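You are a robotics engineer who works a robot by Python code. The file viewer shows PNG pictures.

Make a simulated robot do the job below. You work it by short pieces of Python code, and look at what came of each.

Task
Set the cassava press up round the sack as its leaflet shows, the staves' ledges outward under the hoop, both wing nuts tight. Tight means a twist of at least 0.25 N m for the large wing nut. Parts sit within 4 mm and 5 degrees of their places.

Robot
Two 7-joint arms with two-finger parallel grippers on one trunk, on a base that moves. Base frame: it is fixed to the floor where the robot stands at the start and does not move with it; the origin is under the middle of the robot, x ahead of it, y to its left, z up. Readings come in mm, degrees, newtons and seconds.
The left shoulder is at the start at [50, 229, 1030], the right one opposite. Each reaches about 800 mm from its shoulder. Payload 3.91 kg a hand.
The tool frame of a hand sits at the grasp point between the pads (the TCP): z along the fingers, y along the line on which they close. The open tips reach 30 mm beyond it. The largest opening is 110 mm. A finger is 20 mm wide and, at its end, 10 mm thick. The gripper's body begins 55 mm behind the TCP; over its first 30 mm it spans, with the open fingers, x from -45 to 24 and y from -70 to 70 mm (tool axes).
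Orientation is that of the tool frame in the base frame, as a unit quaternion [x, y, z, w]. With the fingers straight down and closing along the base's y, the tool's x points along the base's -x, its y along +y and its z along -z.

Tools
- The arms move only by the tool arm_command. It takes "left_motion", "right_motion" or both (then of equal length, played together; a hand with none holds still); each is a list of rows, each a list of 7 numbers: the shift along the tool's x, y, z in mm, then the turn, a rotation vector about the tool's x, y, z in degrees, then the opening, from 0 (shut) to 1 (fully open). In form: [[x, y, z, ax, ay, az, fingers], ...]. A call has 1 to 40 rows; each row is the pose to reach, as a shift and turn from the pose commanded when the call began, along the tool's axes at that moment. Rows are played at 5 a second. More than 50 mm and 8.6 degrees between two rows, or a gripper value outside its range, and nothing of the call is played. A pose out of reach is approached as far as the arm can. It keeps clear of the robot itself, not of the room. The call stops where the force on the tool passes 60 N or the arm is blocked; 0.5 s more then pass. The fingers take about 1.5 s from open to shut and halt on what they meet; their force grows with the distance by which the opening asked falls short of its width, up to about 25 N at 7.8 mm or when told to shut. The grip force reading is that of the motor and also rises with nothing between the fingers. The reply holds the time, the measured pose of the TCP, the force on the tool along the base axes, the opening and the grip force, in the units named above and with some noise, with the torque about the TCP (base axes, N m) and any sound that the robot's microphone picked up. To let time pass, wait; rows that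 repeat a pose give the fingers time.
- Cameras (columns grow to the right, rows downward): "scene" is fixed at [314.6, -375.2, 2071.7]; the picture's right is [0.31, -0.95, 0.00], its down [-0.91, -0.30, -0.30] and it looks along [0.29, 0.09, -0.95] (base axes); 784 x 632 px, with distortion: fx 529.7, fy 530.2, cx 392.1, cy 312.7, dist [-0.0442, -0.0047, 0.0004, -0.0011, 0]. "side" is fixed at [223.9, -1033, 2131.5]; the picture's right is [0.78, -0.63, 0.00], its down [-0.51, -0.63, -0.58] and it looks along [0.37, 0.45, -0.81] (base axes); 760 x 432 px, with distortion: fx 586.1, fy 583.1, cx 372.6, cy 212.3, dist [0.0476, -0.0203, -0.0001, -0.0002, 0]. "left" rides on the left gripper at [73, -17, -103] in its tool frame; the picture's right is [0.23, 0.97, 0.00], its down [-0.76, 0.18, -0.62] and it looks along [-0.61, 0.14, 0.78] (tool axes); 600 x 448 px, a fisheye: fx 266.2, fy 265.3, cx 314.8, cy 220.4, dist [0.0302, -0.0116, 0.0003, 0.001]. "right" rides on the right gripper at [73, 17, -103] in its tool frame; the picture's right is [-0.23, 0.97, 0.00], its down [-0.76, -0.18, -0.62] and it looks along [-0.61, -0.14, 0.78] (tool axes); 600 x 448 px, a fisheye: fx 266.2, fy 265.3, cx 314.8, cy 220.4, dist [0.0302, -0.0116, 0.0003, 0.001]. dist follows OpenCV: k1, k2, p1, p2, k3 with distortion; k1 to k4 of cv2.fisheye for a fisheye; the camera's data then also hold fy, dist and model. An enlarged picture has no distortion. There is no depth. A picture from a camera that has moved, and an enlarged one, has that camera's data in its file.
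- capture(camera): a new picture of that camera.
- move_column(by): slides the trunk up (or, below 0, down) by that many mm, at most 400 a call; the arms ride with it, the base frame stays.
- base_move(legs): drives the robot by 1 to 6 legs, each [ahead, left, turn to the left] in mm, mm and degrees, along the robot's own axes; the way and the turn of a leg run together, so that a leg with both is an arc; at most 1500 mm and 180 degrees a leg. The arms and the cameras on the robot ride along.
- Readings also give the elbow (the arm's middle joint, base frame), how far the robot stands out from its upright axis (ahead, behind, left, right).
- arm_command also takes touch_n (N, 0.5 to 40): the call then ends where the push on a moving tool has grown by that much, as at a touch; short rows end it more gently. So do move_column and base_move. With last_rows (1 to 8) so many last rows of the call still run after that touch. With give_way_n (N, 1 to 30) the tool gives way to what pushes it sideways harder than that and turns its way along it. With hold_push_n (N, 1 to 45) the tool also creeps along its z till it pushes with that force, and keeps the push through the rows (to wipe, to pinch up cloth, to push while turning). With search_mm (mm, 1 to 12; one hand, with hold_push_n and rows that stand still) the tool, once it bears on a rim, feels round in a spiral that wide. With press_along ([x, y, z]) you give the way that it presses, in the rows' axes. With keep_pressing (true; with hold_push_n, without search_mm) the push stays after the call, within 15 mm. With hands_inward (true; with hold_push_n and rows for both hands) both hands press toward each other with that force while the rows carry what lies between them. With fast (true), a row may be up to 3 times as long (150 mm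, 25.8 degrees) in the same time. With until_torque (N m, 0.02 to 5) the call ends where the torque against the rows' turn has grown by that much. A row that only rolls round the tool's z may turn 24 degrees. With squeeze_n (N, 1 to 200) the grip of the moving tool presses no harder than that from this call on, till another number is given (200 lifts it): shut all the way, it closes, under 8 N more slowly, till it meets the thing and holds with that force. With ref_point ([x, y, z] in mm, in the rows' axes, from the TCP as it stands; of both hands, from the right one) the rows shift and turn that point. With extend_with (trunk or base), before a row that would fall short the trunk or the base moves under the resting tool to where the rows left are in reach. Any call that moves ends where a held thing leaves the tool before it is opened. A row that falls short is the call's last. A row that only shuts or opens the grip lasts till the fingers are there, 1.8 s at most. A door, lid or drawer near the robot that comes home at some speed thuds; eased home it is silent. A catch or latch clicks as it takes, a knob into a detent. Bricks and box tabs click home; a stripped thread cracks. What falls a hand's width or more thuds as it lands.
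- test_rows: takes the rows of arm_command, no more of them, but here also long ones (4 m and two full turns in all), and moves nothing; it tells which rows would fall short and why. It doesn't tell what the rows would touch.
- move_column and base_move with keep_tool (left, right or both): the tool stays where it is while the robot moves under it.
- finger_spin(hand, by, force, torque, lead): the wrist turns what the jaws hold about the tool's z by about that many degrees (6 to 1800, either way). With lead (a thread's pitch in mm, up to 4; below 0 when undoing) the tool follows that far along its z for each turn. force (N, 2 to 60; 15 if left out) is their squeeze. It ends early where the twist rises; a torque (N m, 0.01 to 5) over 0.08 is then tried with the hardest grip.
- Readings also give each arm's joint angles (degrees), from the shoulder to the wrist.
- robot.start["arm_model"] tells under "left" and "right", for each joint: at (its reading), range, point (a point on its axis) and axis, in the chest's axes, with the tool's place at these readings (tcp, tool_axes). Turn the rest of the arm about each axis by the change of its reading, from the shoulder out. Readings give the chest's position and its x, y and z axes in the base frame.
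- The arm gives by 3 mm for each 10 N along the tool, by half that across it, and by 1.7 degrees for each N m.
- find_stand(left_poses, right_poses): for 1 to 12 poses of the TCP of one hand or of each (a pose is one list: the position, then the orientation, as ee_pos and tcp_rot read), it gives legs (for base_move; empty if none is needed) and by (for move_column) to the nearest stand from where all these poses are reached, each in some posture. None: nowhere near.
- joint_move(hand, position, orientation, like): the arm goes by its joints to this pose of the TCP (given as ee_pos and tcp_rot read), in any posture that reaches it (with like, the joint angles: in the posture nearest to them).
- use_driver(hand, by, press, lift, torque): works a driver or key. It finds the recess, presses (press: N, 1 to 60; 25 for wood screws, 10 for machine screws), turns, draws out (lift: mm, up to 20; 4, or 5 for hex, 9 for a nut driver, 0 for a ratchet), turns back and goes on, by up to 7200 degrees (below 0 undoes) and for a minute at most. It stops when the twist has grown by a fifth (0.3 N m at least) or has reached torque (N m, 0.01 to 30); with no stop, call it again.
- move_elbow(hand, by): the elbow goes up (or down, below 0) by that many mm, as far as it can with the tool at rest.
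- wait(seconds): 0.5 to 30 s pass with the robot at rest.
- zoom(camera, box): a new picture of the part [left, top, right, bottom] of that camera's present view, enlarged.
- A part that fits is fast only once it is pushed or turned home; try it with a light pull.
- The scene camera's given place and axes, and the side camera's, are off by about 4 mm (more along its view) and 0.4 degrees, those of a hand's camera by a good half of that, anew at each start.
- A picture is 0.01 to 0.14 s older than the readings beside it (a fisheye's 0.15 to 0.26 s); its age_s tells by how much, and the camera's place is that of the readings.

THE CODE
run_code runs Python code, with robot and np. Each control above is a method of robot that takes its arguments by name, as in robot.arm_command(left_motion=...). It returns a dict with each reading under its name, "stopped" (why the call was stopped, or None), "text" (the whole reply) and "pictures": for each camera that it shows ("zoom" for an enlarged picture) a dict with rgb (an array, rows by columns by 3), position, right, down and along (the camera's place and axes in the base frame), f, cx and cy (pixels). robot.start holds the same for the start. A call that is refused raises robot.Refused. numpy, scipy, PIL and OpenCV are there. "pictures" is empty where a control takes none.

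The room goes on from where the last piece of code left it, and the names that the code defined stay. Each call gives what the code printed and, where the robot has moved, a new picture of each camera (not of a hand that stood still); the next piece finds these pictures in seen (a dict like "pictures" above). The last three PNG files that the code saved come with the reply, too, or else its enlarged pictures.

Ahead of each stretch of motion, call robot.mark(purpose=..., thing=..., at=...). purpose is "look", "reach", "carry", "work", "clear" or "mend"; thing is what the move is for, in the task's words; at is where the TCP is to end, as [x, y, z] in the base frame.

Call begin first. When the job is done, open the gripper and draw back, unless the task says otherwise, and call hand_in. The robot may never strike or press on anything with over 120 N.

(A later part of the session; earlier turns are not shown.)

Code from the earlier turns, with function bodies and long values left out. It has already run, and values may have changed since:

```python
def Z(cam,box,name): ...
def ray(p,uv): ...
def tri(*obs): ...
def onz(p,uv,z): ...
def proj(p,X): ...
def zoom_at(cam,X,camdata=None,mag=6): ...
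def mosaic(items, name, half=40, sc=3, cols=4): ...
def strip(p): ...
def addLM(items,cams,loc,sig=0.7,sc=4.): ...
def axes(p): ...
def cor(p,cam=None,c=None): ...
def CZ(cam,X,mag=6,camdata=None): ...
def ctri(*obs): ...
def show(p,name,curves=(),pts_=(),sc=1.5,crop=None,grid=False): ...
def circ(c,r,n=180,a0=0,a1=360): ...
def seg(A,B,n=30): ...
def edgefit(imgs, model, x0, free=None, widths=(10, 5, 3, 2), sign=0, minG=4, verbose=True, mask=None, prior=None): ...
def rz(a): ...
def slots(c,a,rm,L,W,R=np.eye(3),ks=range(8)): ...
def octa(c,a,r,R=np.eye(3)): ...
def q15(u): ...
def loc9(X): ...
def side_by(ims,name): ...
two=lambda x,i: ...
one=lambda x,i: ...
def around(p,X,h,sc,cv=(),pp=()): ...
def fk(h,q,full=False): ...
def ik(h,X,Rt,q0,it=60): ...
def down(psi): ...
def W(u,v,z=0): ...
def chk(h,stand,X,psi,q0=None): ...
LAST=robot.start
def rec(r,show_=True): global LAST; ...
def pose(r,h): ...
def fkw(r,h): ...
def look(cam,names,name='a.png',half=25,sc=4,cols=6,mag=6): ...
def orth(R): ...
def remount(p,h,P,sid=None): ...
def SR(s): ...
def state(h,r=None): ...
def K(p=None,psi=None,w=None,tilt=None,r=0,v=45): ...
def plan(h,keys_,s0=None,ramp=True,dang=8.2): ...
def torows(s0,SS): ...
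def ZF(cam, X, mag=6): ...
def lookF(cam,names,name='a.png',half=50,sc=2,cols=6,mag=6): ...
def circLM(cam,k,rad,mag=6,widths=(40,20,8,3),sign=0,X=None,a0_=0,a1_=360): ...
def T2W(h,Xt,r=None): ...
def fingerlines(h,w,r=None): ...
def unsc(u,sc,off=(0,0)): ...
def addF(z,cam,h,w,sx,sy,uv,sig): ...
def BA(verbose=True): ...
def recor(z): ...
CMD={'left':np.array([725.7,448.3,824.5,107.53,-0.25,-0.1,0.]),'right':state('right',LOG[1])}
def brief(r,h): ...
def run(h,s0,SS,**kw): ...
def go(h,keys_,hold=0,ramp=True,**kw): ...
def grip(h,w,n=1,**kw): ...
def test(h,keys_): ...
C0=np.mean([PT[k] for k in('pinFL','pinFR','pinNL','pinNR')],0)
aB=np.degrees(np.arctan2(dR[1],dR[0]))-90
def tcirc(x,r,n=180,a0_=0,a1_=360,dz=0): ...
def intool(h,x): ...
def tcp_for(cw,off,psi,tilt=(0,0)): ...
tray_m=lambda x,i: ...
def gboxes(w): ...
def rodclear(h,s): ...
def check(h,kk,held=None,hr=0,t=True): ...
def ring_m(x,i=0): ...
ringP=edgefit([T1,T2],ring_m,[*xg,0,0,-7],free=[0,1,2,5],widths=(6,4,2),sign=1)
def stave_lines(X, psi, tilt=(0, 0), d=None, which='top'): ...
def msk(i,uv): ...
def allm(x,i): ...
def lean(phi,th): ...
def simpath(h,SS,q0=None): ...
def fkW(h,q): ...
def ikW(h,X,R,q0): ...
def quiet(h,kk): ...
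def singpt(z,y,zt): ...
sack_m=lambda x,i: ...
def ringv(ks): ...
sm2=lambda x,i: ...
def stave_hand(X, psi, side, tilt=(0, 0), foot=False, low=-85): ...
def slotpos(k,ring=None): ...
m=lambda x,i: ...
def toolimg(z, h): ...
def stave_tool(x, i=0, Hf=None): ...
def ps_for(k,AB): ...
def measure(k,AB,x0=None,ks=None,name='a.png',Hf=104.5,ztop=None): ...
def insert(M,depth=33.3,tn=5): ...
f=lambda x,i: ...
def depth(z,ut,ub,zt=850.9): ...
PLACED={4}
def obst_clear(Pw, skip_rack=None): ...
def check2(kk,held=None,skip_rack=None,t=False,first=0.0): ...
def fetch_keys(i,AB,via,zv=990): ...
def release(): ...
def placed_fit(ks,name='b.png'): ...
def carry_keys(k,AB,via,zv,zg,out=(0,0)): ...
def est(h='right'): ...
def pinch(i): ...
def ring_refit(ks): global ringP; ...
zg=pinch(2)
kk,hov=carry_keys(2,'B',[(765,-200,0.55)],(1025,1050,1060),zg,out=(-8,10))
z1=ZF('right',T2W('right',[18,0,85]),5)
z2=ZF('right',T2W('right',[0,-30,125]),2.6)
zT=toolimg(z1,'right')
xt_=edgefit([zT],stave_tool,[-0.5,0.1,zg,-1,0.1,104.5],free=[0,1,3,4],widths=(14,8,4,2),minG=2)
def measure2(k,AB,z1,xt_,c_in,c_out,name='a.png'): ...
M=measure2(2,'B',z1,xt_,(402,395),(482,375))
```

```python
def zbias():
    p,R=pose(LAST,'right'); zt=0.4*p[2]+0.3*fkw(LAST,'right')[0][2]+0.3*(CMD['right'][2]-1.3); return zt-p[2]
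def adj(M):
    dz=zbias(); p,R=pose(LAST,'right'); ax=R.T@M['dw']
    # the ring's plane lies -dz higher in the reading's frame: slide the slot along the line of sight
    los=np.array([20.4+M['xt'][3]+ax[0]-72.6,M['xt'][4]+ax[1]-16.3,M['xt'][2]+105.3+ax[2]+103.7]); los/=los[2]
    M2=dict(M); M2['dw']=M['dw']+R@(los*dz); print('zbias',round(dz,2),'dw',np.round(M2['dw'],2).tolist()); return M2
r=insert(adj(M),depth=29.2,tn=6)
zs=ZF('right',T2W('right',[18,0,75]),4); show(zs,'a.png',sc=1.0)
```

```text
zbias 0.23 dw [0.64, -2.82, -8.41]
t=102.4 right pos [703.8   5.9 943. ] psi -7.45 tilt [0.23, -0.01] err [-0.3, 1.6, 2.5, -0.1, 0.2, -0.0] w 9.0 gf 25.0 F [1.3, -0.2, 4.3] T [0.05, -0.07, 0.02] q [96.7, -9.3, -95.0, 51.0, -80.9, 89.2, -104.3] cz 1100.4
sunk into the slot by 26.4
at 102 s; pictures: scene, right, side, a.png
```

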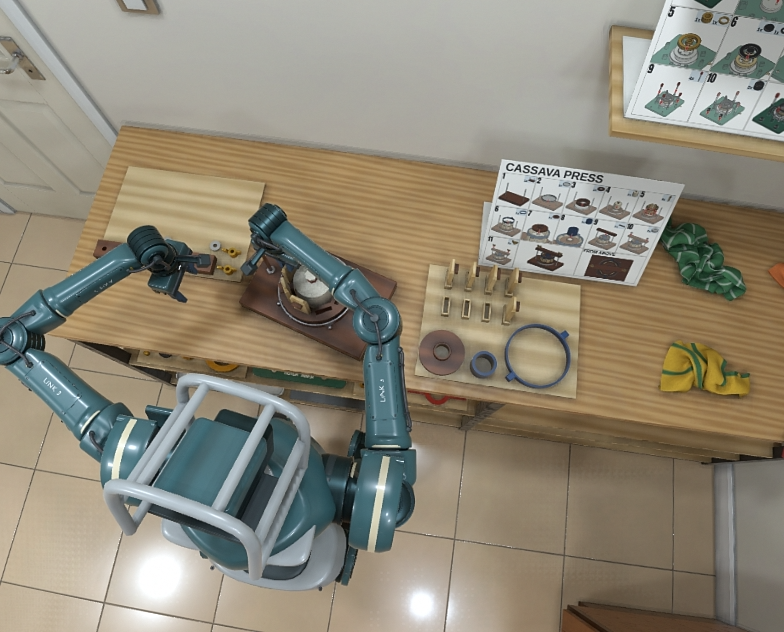

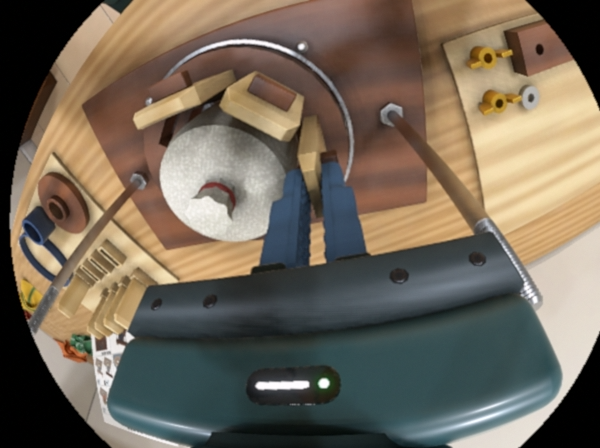

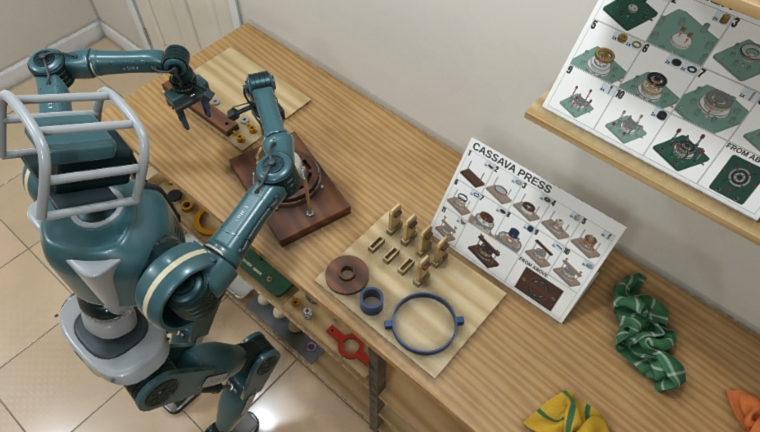

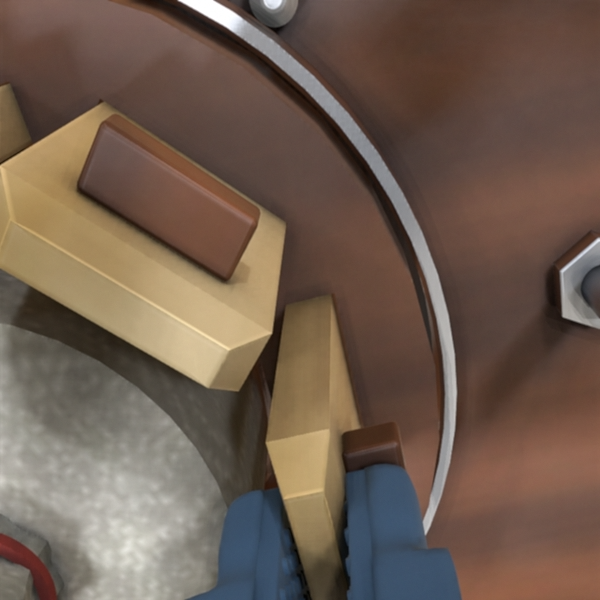

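```python
PLACED.add(2)
GOFF=np.array([-0.3,-0.5,2.3])
kk,g=fetch_keys(3,'B',[(760,-190,0.42)],zv=995)
check2(kk,skip_rack=3,first=25)
r=release()
robot.mark(purpose='reach',thing='stave',at=g.tolist())
r=go('right',kk)
ring_refit([[0,5,6,7],[5,6,7]])
o=placed_fit([4,3,2])
```

```text
26 rows {'rod': 52.9, 'sack': 31.0, 'ring': 89.9, 'spacer': 113.7, 'placed': 12.4, 'rack': 45.6, 'hand-rod': np.float64(15.0)}
t=103.4 right pos [703.9   5.7 943. ] psi -7.45 tilt [0.34, -0.02] err [-0.2, 1.4, 2.5, -0.1, 0.3, -0.0] w 18.8 gf 0.0 F [-0.8, -0.3, -0.5] T [-0.01, 0.0, -0.01] q [96.8, -9.2, -95.0, 51.2, -80.9, 89.2, -104.2] cz 1100.3
t=109.0 right pos [ 788.1 -532.2  907.3] psi -170.71 tilt [0.22, 0.13] err [-0.4, -0.5, -1.3, -0.3, 0.2, 0.1] w 18.8 gf 0.0 F [-0.3, 0.1, 0.9] T [-0.02, -0.02, 0.0] q [99.6, 58.8, -105.7, 69.6, -82.4, 84.8, 8.7] cz 1098.4
fit [695.43, -58.85, 850.94, 0.0, 0.0, -7.3] n 228 inl 0.99 med 0.13
ring off board centre [-0.3  1.4] yaw 0.02
4 top z 928.4 radial,tangential off [-0.  -0.9]
3 top z 929.3 radial,tangential off [ 0.4 -0.5]
2 top z 929.0 radial,tangential off [0.4 0.4]
at 109 s; pictures: scene, right, side, b.png
```

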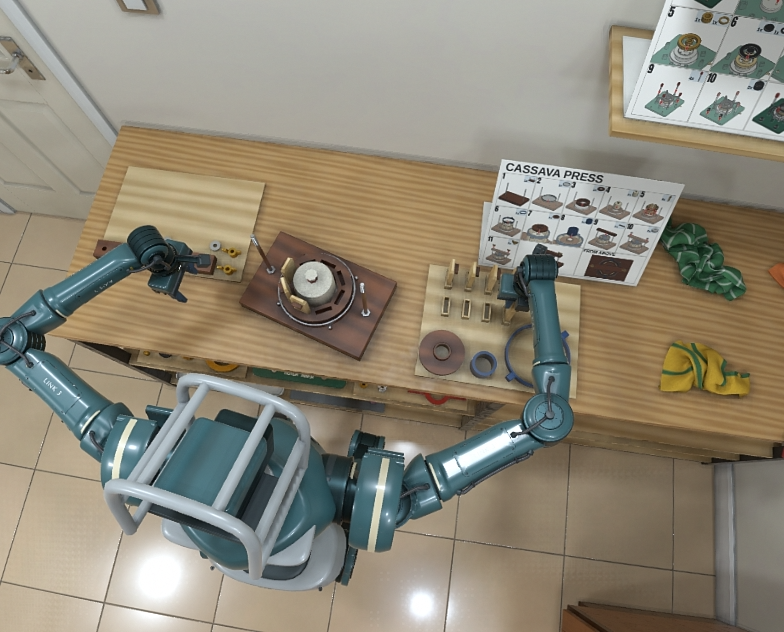

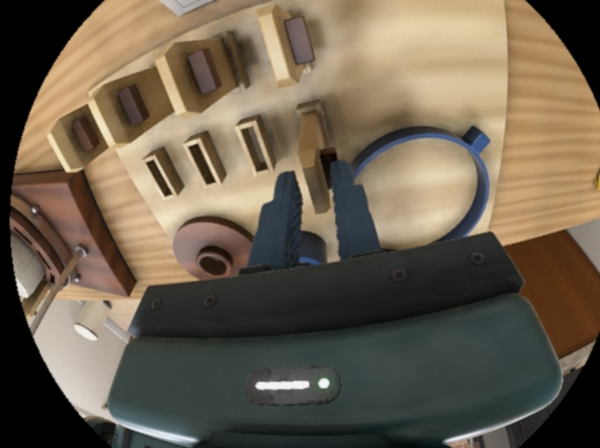

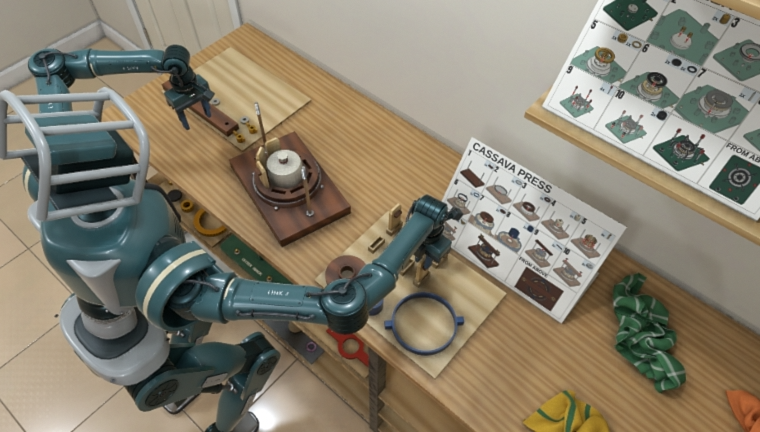

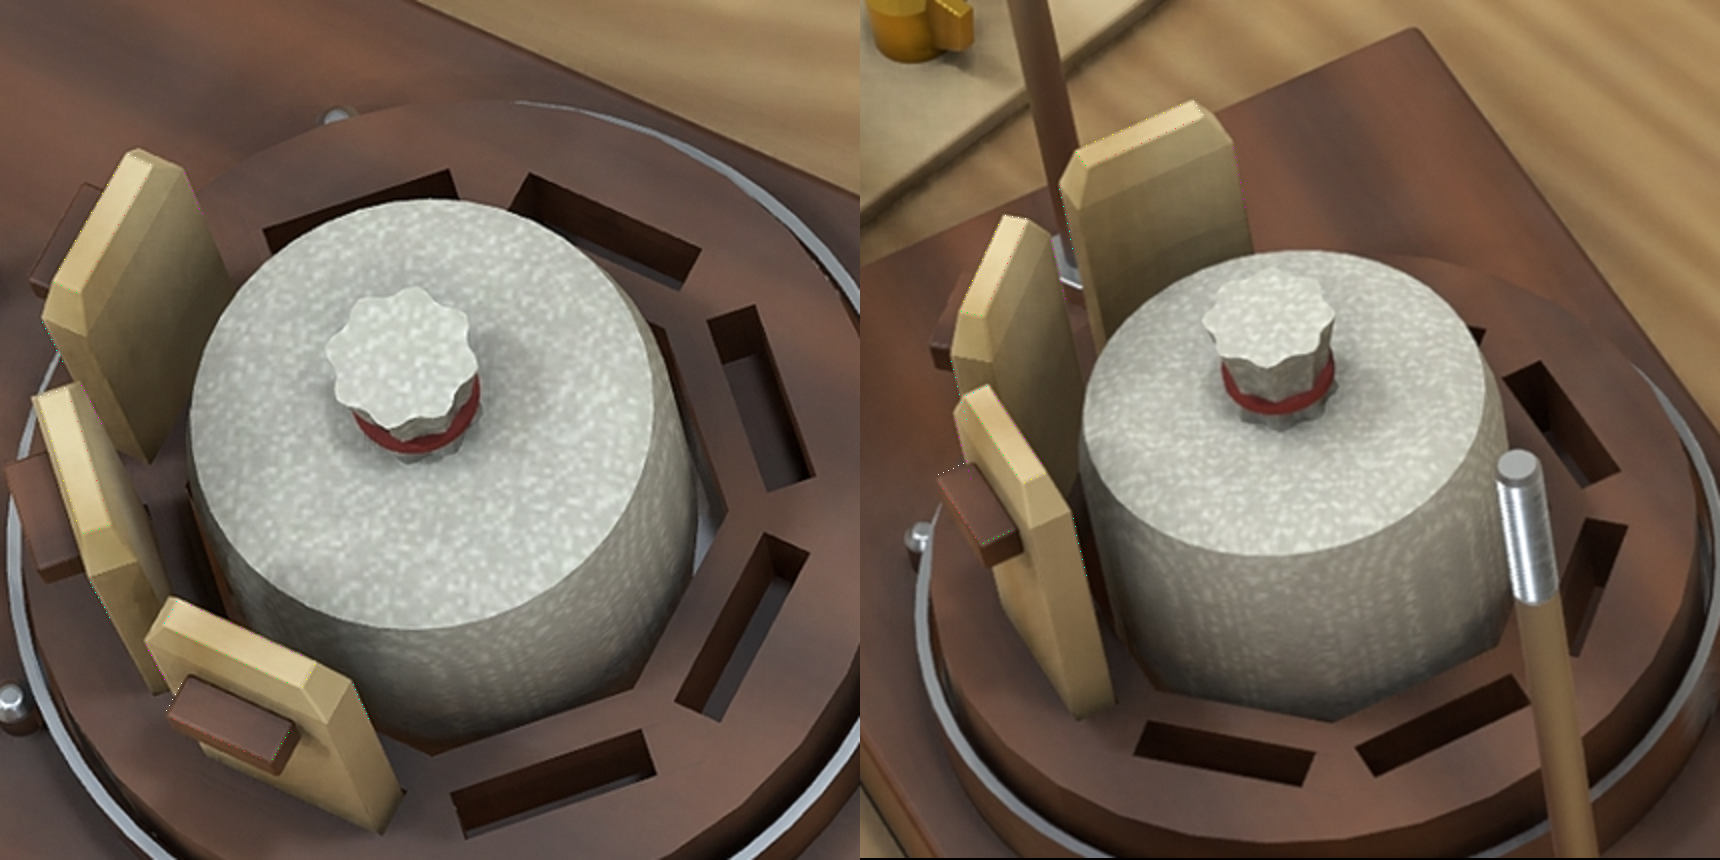

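```python
zg=pinch(3); print(zg)
HOFF=np.array([0,0.3,0.3])
def carry_keys(k,AB,via,zv,zg,out=(0,0),fx=-0.5):
    p0=CMD['right'][:3].copy(); ps0=CMD['right'][3]; ps=ps_for(k,AB); sp_,th=slotpos(k)
    hov=tcp_for(sp_+[0,0,7.5],[fx,0.5,zg+105.3],ps)+HOFF
    kk=[K(p=p0+[0,0,22],v=13,r=2),K(p=p0+[out[0],out[1],zv[0]-p0[2]],r=45,v=40)]
    for v in via: kk.append(K(p=[v[0],v[1],zv[1]],psi=ps0+(ps-ps0)*v[2],r=70))
    kk+=[K(p=[hov[0],hov[1],zv[2]],psi=ps,r=min(20,zv[2]-hov[2]-4)),K(p=hov,v=25)]
    return kk,hov
kk,hov=carry_keys(1,'B',[(775,-200,0.62)],(1010,1035,1036),zg,out=(-8,10))
check2(kk,'B',t=True,first=25)
```

```text
pinch offset (tool) [ 0.3 -0.4  1.2]
t=109.8 right pos [ 788.1 -532.1  907.3] psi -170.71 tilt [0.22, 0.13] err [-0.4, -0.4, -1.3, -0.3, 0.2, 0.1] w 8.9 gf 25.0 F [-0.6, -0.1, 0.3] T [0.01, 0.01, 0.03] q [99.6, 58.8, -105.7, 69.6, -82.4, 84.8, 8.7] cz 1098.4
15.429438072081098
21 rows {'rod': 72.3, 'sack': 10.8, 'ring': 9.5, 'spacer': 94.2, 'placed': 8.8, 'rack': 23.2, 'hand-rod': np.float64(47.1)}
(21, 'every row is in reach')
at 110 s; pictures: scene, right, side
```

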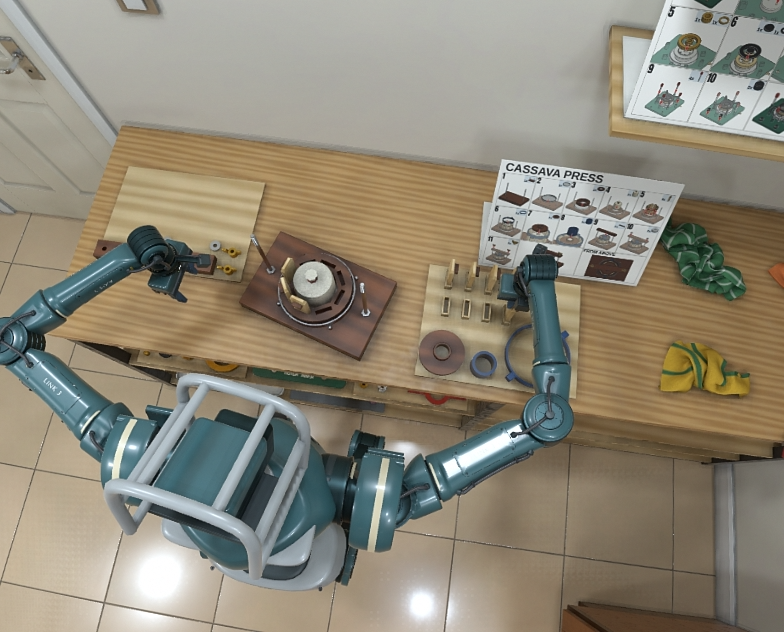

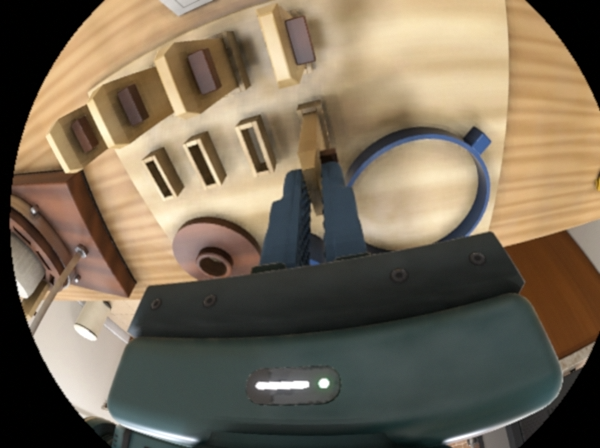

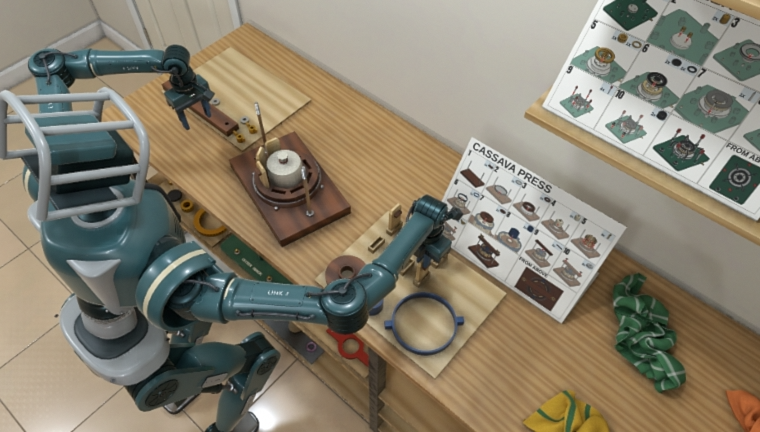

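```python
def soften(kk,dist=60,v=24):
    A=np.array(kk[-3]['p'],float);B=np.array(kk[-2]['p'],float); L=np.linalg.norm(B-A); f=1-dist/L
    mid=K(p=A+(B-A)*f,psi=kk[-3]['psi']+(kk[-2]['psi']-kk[-3]['psi'])*min(1,f+0.12),r=5); kk[-2]['v']=v
    return kk[:-2]+[mid]+kk[-2:]
def hoverlook(zg):
    z1=ZF('right',T2W('right',[18,0,85]),5); zT=toolimg(z1,'right')
    xt_=edgefit([zT],stave_tool,[0,0.1,zg,-0.5,0.5,104.5],free=[0,1,3,4],widths=(14,8,4,2),minG=2)
    zb=dict(zT); zb['rgb']=np.clip((z1['rgb']/255.)**0.75*255,0,255).astype(np.uint8)
    show(zb,'a.png',stave_tool(xt_),sc=1.5); return z1,xt_
kk=soften(kk); check2(kk,'B',first=25)
robot.mark(purpose='carry',thing='stave',at=(hov-[0,0,36]).tolist())
r=go('right',kk,hold=2)
z1,xt_=hoverlook(zg)
```

```text
23 rows {'rod': 72.3, 'sack': 11.1, 'ring': 9.5, 'spacer': 94.3, 'placed': 8.8, 'rack': 23.3, 'hand-rod': np.float64(47.1)}
t=114.9 right pos [746.7 -18.1 977.8] psi -52.72 tilt [0.31, -0.15] err [-0.1, 0.1, -1.7, -0.4, 0.3, -0.2] w 8.8 gf 24.7 F [0.7, -0.9, -0.4] T [0.01, -0.02, 0.02] q [99.6, -10.2, -94.5, 39.7, -79.1, 92.9, -69.2] cz 1097.8
fit [0.97, -0.26, 15.43, 0.39, 0.71, 104.5] n 116 inl 0.86 med 0.28
at 115 s; pictures: scene, right, side, a.png
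```

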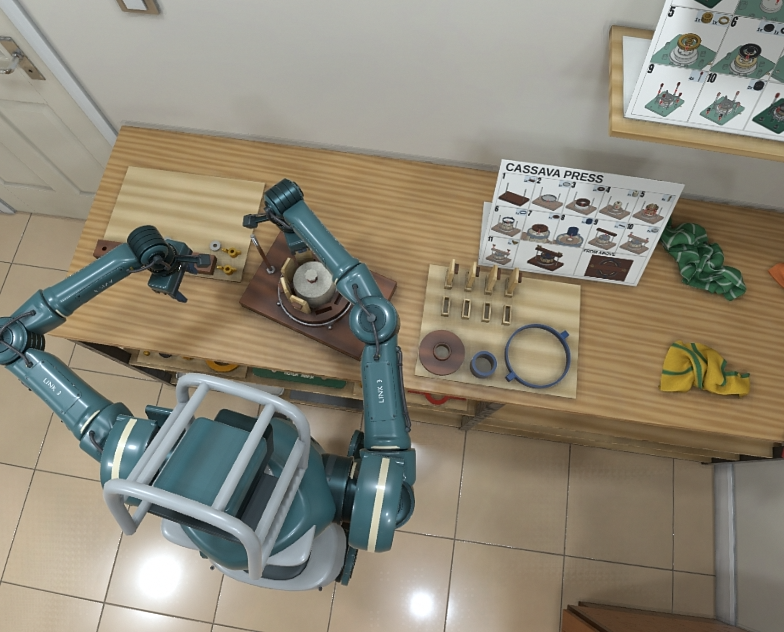

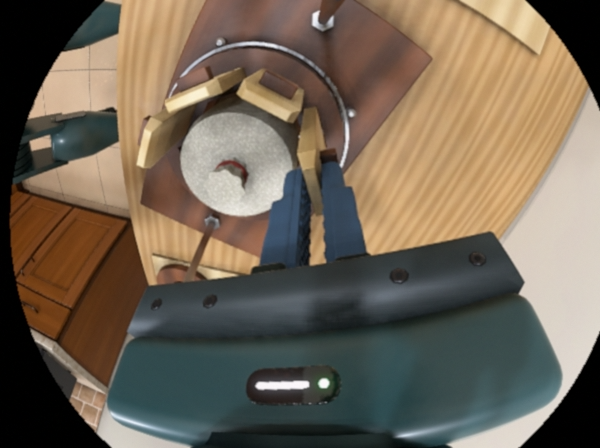

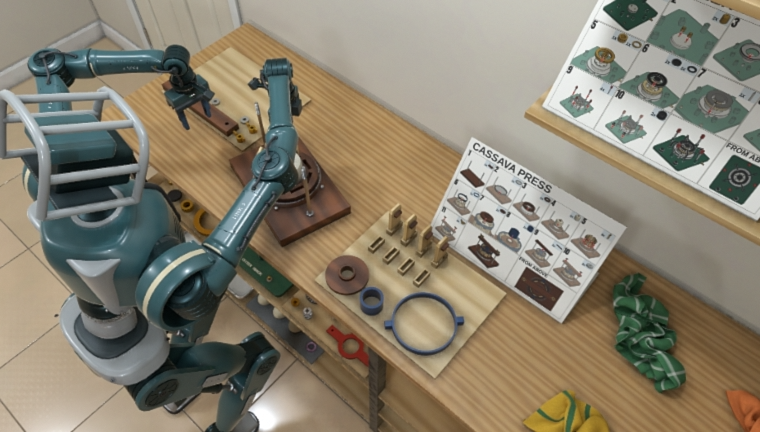

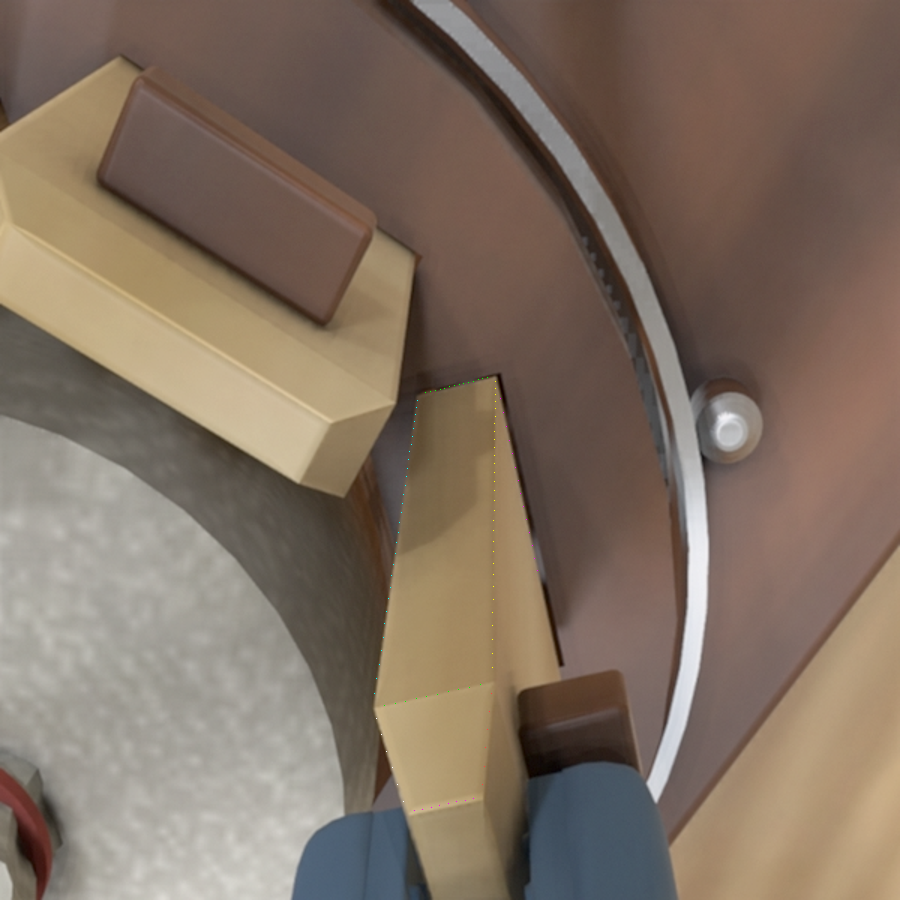

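```python
def measure3(k,AB,z1,xt_,corners,name='a.png'):
    # corners: dict (radial sign, end sign: +1 near the camera) -> pixel in the 1.5x picture
    p,R=pose(LAST,'right'); th=ringP[5]+45*k; sg=1 if AB=='B' else -1; C=[]
    for (rs,es),u in corners.items(): C.append(onz(z1,unsc(u,1.5),850.94)-rz(th)@[rs*5.32,es*sg*20.39,0])
    C=np.array(C); print('spread',np.round((C-C.mean(0))@R,2)[:,:2].tolist()); sp_=C.mean(0)
    xr_=ringP.copy(); xr_[:2]+=(sp_-slotpos(k)[0])[:2]
    foot=p+R@np.array([xt_[3],xt_[4],xt_[2]+105.3]); dw=sp_-foot; s=state('right')
    dpsi=(th-sg*90-s[3]+180)%360-180; axw=R@np.array([xt_[3]-xt_[0],xt_[4]-xt_[1],104.5])/104.5
    print('ring in hand frame',xr_[:2]-ringP[:2],'to slot: world',np.round(dw,2).tolist(),'tool',np.round(R.T@dw,2).tolist(),'dpsi',round(dpsi,2),'lean',np.round(np.degrees(axw[:2]),2).tolist())
    u,v=proj(z1,sp_)[0]; zb=dict(z1); zb['rgb']=np.clip((z1['rgb']/255.)**0.7*255,0,255).astype(np.uint8)
    show(zb,name,ring_m(xr_),sc=4,crop=(u-80,v-130,u+80,v+120))
    return dict(xt=xt_,ring=xr_,dw=dw,dpsi=dpsi,axw=axw,z1=z1)
M=measure3(1,'B',z1,xt_,{(1,1):(500,373),(1,-1):(564,666)})
```

```text
spread [[-0.12, 0.05], [0.12, -0.05]]
ring in hand frame [1.  0.5] to slot: world [1.2, -1.37, -6.14] tool [-1.83, 0.09, 6.13] dpsi 0.42 lean [0.77, 0.38]
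at 115 s; pictures: a.png
```

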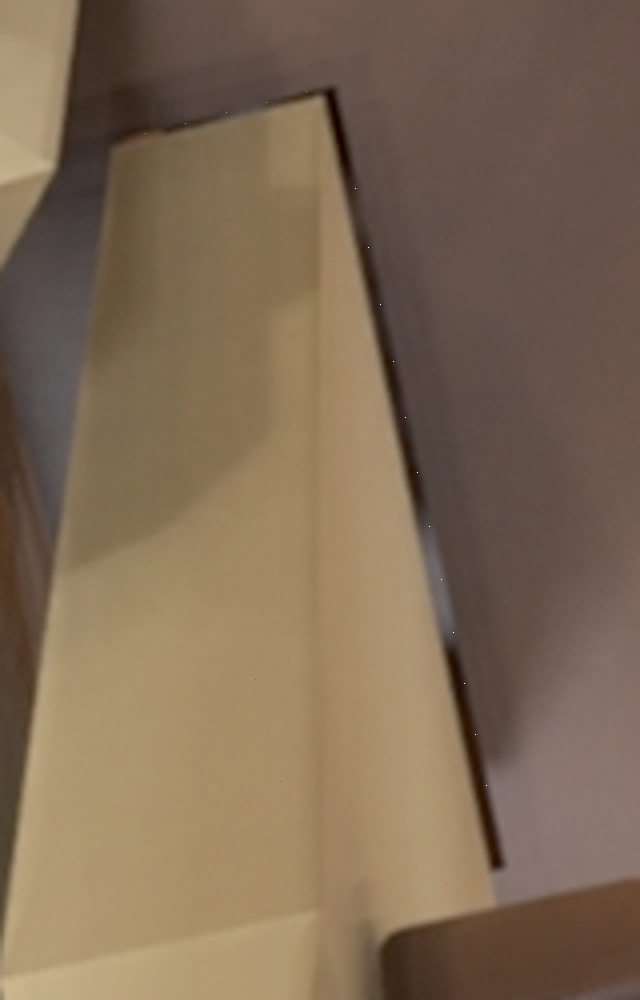

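```python
r=insert(adj(M),depth=28.8,tn=6)
```

```text
zbias 0.12 dw [1.21, -1.4, -6.25]
t=117.7 right pos [749.  -18.5 943.6] psi -52.10 tilt [0.31, -0.15] err [1.0, 1.1, -0.8, -0.2, 0.3, -0.2] w 8.8 gf 24.7 F [-0.6, -0.5, -0.2] T [0.02, 0.05, -0.01] q [96.3, -9.6, -95.9, 41.1, -80.6, 89.8, -69.2] cz 1097.8
sunk into the slot by 27.9
at 118 s; pictures: scene, right, side
```

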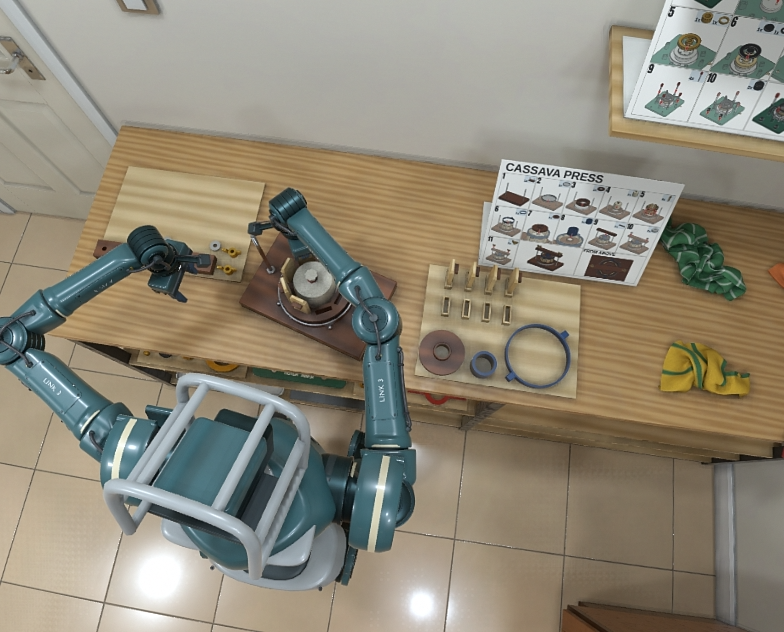

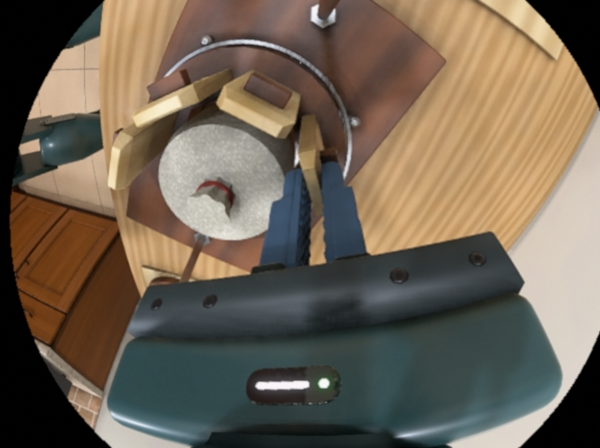

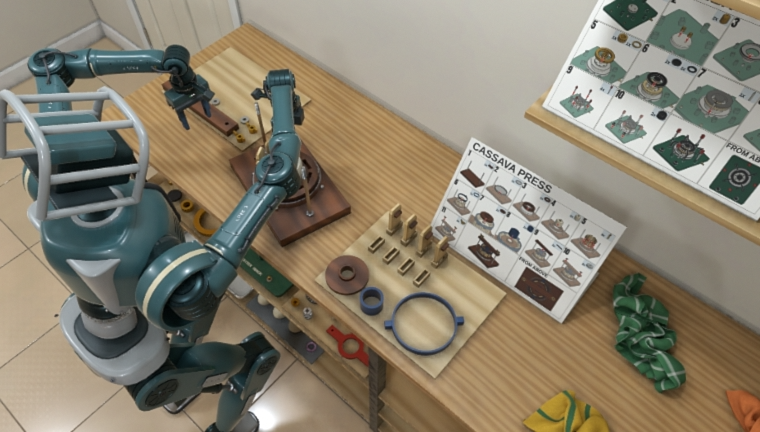

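```python
PLACED.add(1)
GOFF=np.array([-0.3,-0.3,1.9])
kk,g=fetch_keys(4,'B',[(795,-190,0.52)],zv=988)
check2(kk,skip_rack=4,first=25,t=True)
r=release()
robot.mark(purpose='reach',thing='stave',at=g.tolist())
r=go('right',kk)
ring_refit([[0,5,6,7],[5,6,7]])
o=placed_fit([4,3,2,1])
```

```text
20 rows {'rod': 85.8, 'sack': 42.5, 'ring': 94.0, 'spacer': 197.9, 'placed': 16.5, 'rack': 26.3, 'hand-rod': np.float64(42.7)}
(20, 'every row is in reach')
t=118.3 right pos [749.1 -18.6 943.6] psi -52.10 tilt [0.31, -0.15] err [1.1, 1.0, -0.8, -0.2, 0.3, -0.2] w 19.0 gf 0.0 F [0.4, 0.6, 0.8] T [0.02, 0.03, -0.01] q [96.3, -9.5, -95.9, 41.1, -80.6, 89.8, -69.3] cz 1097.8
t=122.7 right pos [ 836.6 -364.5  906. ] psi -170.60 tilt [0.0, 0.0] err [-0.4, 1.1, -2.2, -0.1, 0.0, 0.0] w 19.0 gf 0.1 F [0.3, -0.2, -0.1] T [0.01, -0.02, 0.02] q [96.4, 35.5, -103.7, 59.7, -80.5, 84.0, 21.9] cz 1097.9
fit [695.42, -58.53, 850.94, 0.0, 0.0, -7.12] n 228 inl 0.98 med 0.23
ring off board centre [-0.3  1.7] yaw 0.19
4 top z 928.3 radial,tangential off [-0.1 -0.9]
3 top z 929.3 radial,tangential off [ 0.4 -0.5]
2 top z 929.0 radial,tangential off [0.4 0.4]
1 top z 928.7 radial,tangential off [0.9 0.6]
at 123 s; pictures: scene, right, side, b.png
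```

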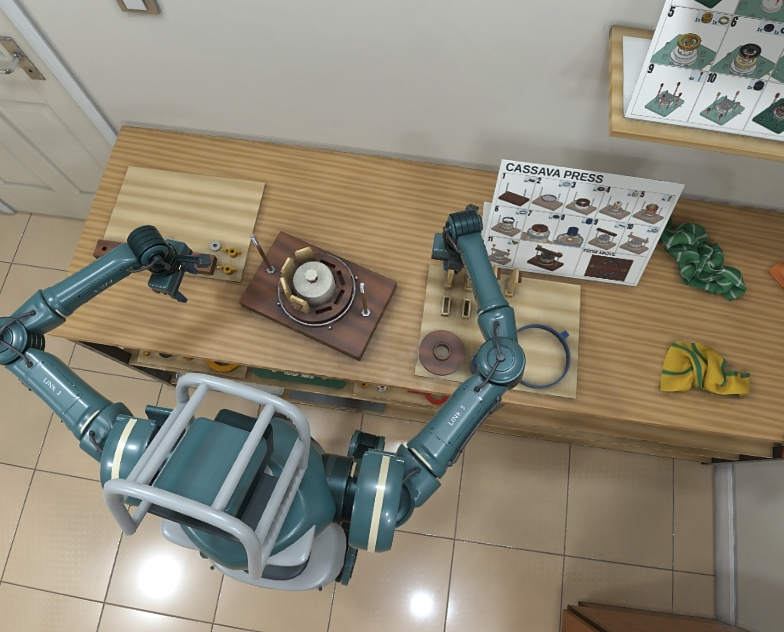

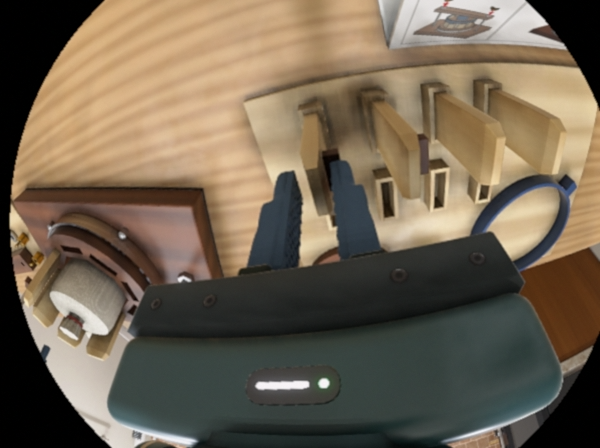

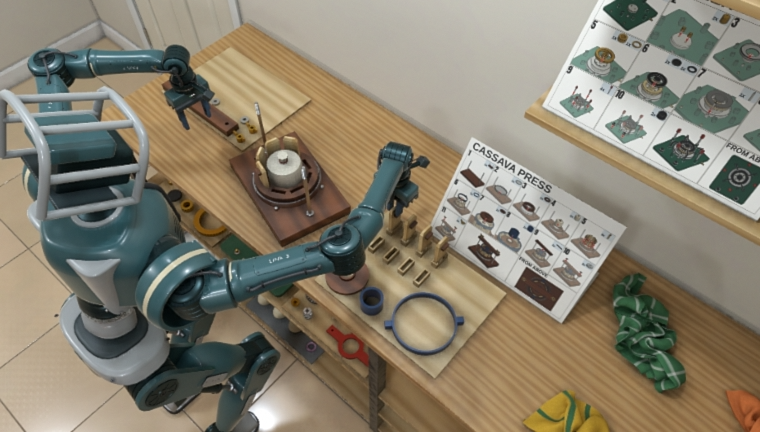

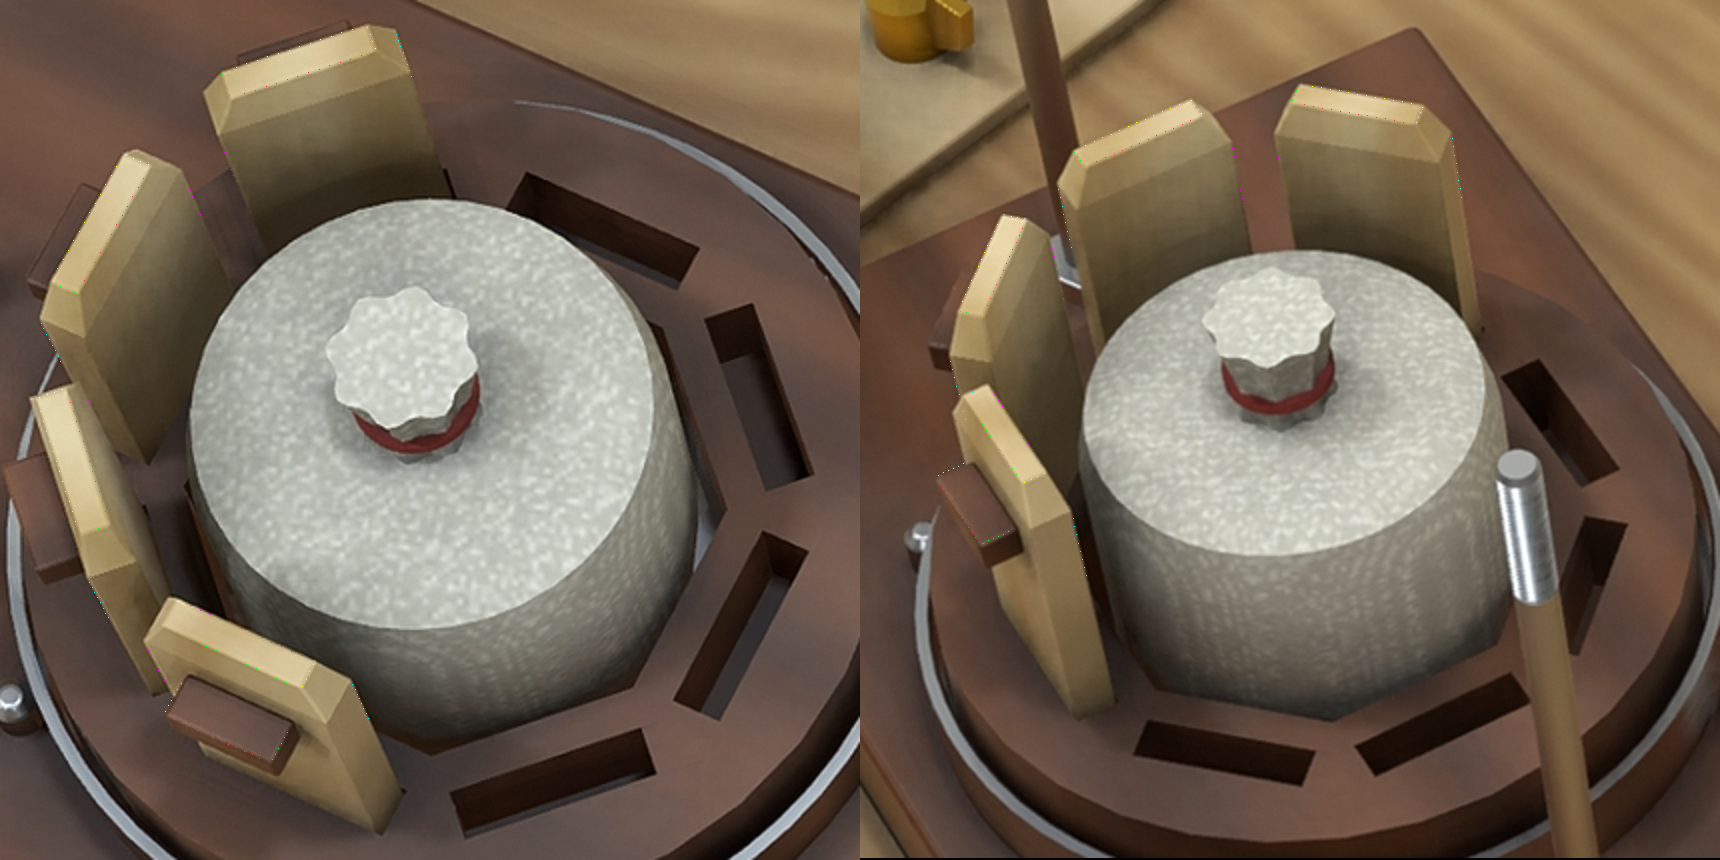

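```python
zg=pinch(4); print(zg)
HOFF=np.array([0,0,0.8])
kk,hov=carry_keys(0,'B',[(795,-215,0.62)],(985,998,998),zg,out=(-6,14),fx=0)
kk=soften(kk); check2(kk,'B',t=True,first=25)
robot.mark(purpose='carry',thing='stave',at=(hov-[0,0,36]).tolist())
r=go('right',kk,hold=2)
z1,xt_=hoverlook(zg)
```

```text
pinch offset (tool) [-0.1  0.8 -0.7]
t=123.5 right pos [ 836.6 -364.6  906. ] psi -170.60 tilt [0.0, 0.0] err [-0.4, 1.0, -2.2, -0.1, 0.0, 0.0] w 8.9 gf 25.0 F [0.3, 0.5, -0.5] T [-0.01, -0.03, 0.01] q [96.3, 35.5, -103.7, 59.7, -80.5, 84.0, 21.9] cz 1097.9
13.34367755142739
15 rows {'rod': 87.9, 'sack': 11.8, 'ring': 7.9, 'spacer': 190.0, 'placed': 9.4, 'rack': 35.2, 'hand-rod': np.float64(57.0)}
(15, 'every row is in reach')
t=127.0 right pos [760.6 -66.8 975.8] psi -97.22 tilt [0.41, 0.06] err [0.3, -0.2, -2.1, -0.1, 0.4, 0.1] w 8.8 gf 24.9 F [-0.7, 0.3, 0.0] T [-0.03, 0.0, 0.03] q [100.6, -0.5, -96.3, 50.0, -77.6, 91.6, -24.3] cz 1096.5
fit [1.04, -0.03, 13.34, 0.06, 0.75, 104.5] n 116 inl 0.84 med 0.26
at 127 s; pictures: scene, right, side, a.png
```

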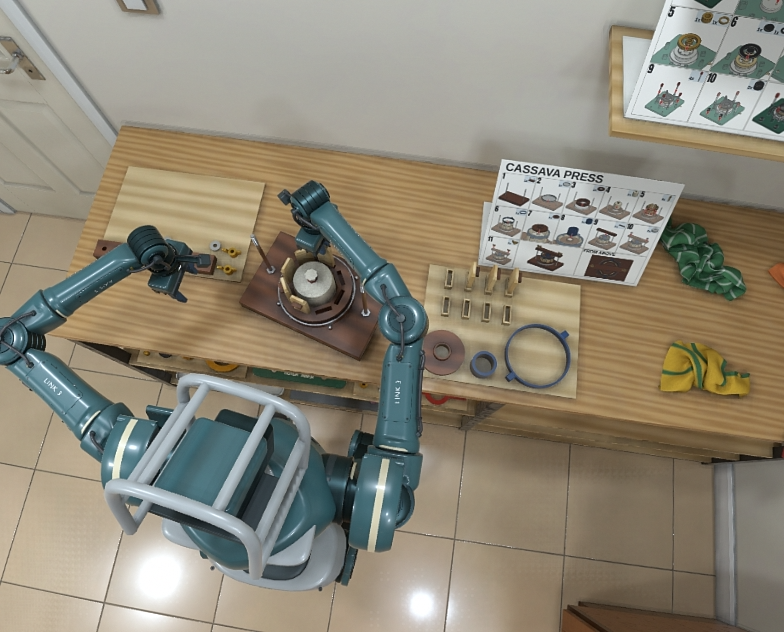

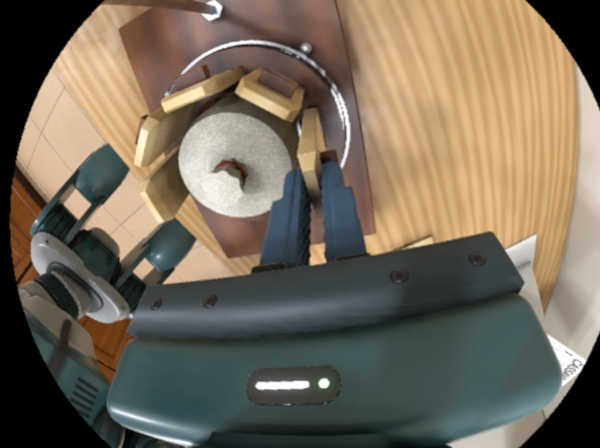

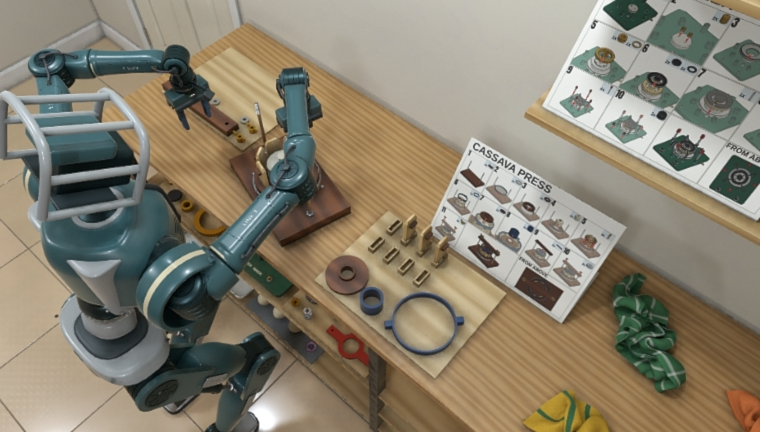

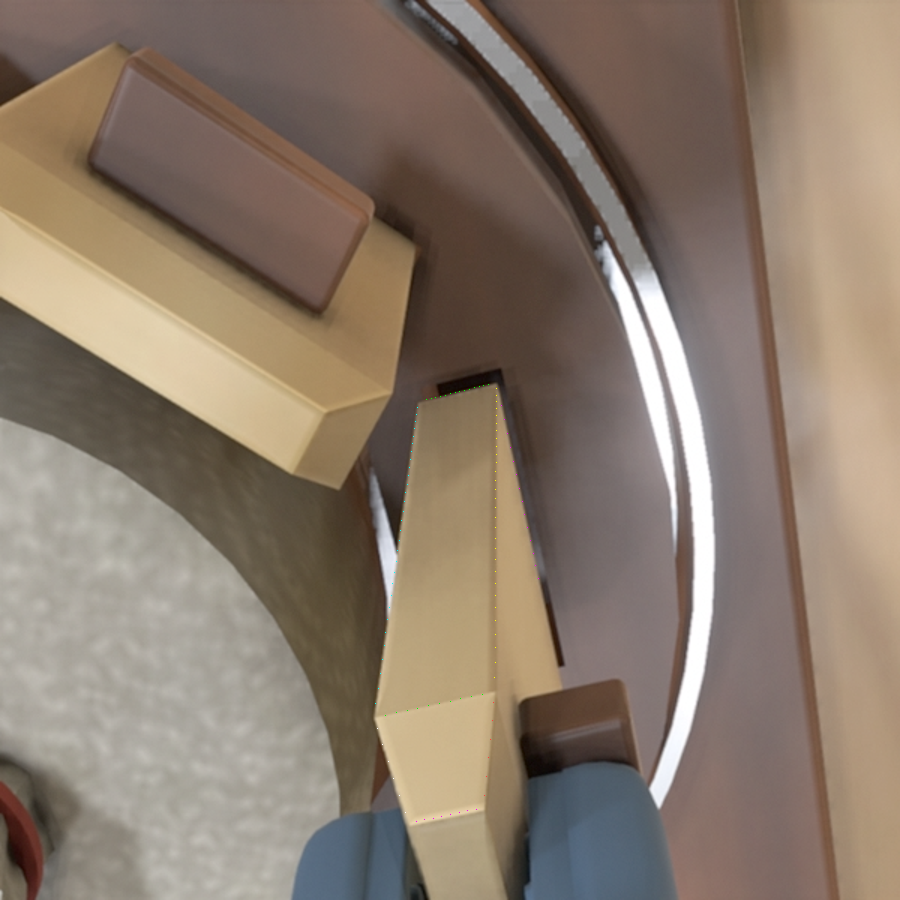

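```python
M=measure3(0,'B',z1,xt_,{(1,1):(501,368),(1,-1):(565,665),(-1,1):(420,387)})
M=adj(M); M['dw'][1]-=0.4
assert np.linalg.norm(M['dw'][:2])<3
r=insert(M,depth=28.8,tn=6)
```

```text
spread [[-0.13, -0.01], [0.09, 0.04], [0.03, -0.03]]
ring in hand frame [0.8 0.3] to slot: world [0.28, -0.43, -6.22] tool [-0.44, 0.34, 6.21] dpsi 0.09 lean [0.3, -0.18]
zbias 0.29 dw [0.25, -0.49, -6.51]
t=129.7 right pos [760.2 -65.6 943.1] psi -97.38 tilt [0.24, -0.1] err [-0.3, 1.9, 0.5, -0.3, 0.2, -0.1] w 8.8 gf 25.2 F [-0.1, -0.4, 1.2] T [-0.03, -0.05, -0.02] q [97.7, 0.0, -97.6, 51.5, -79.2, 88.5, -23.5] cz 1096.6
sunk into the slot by 26.2
at 130 s; pictures: scene, right, side, a.png
```

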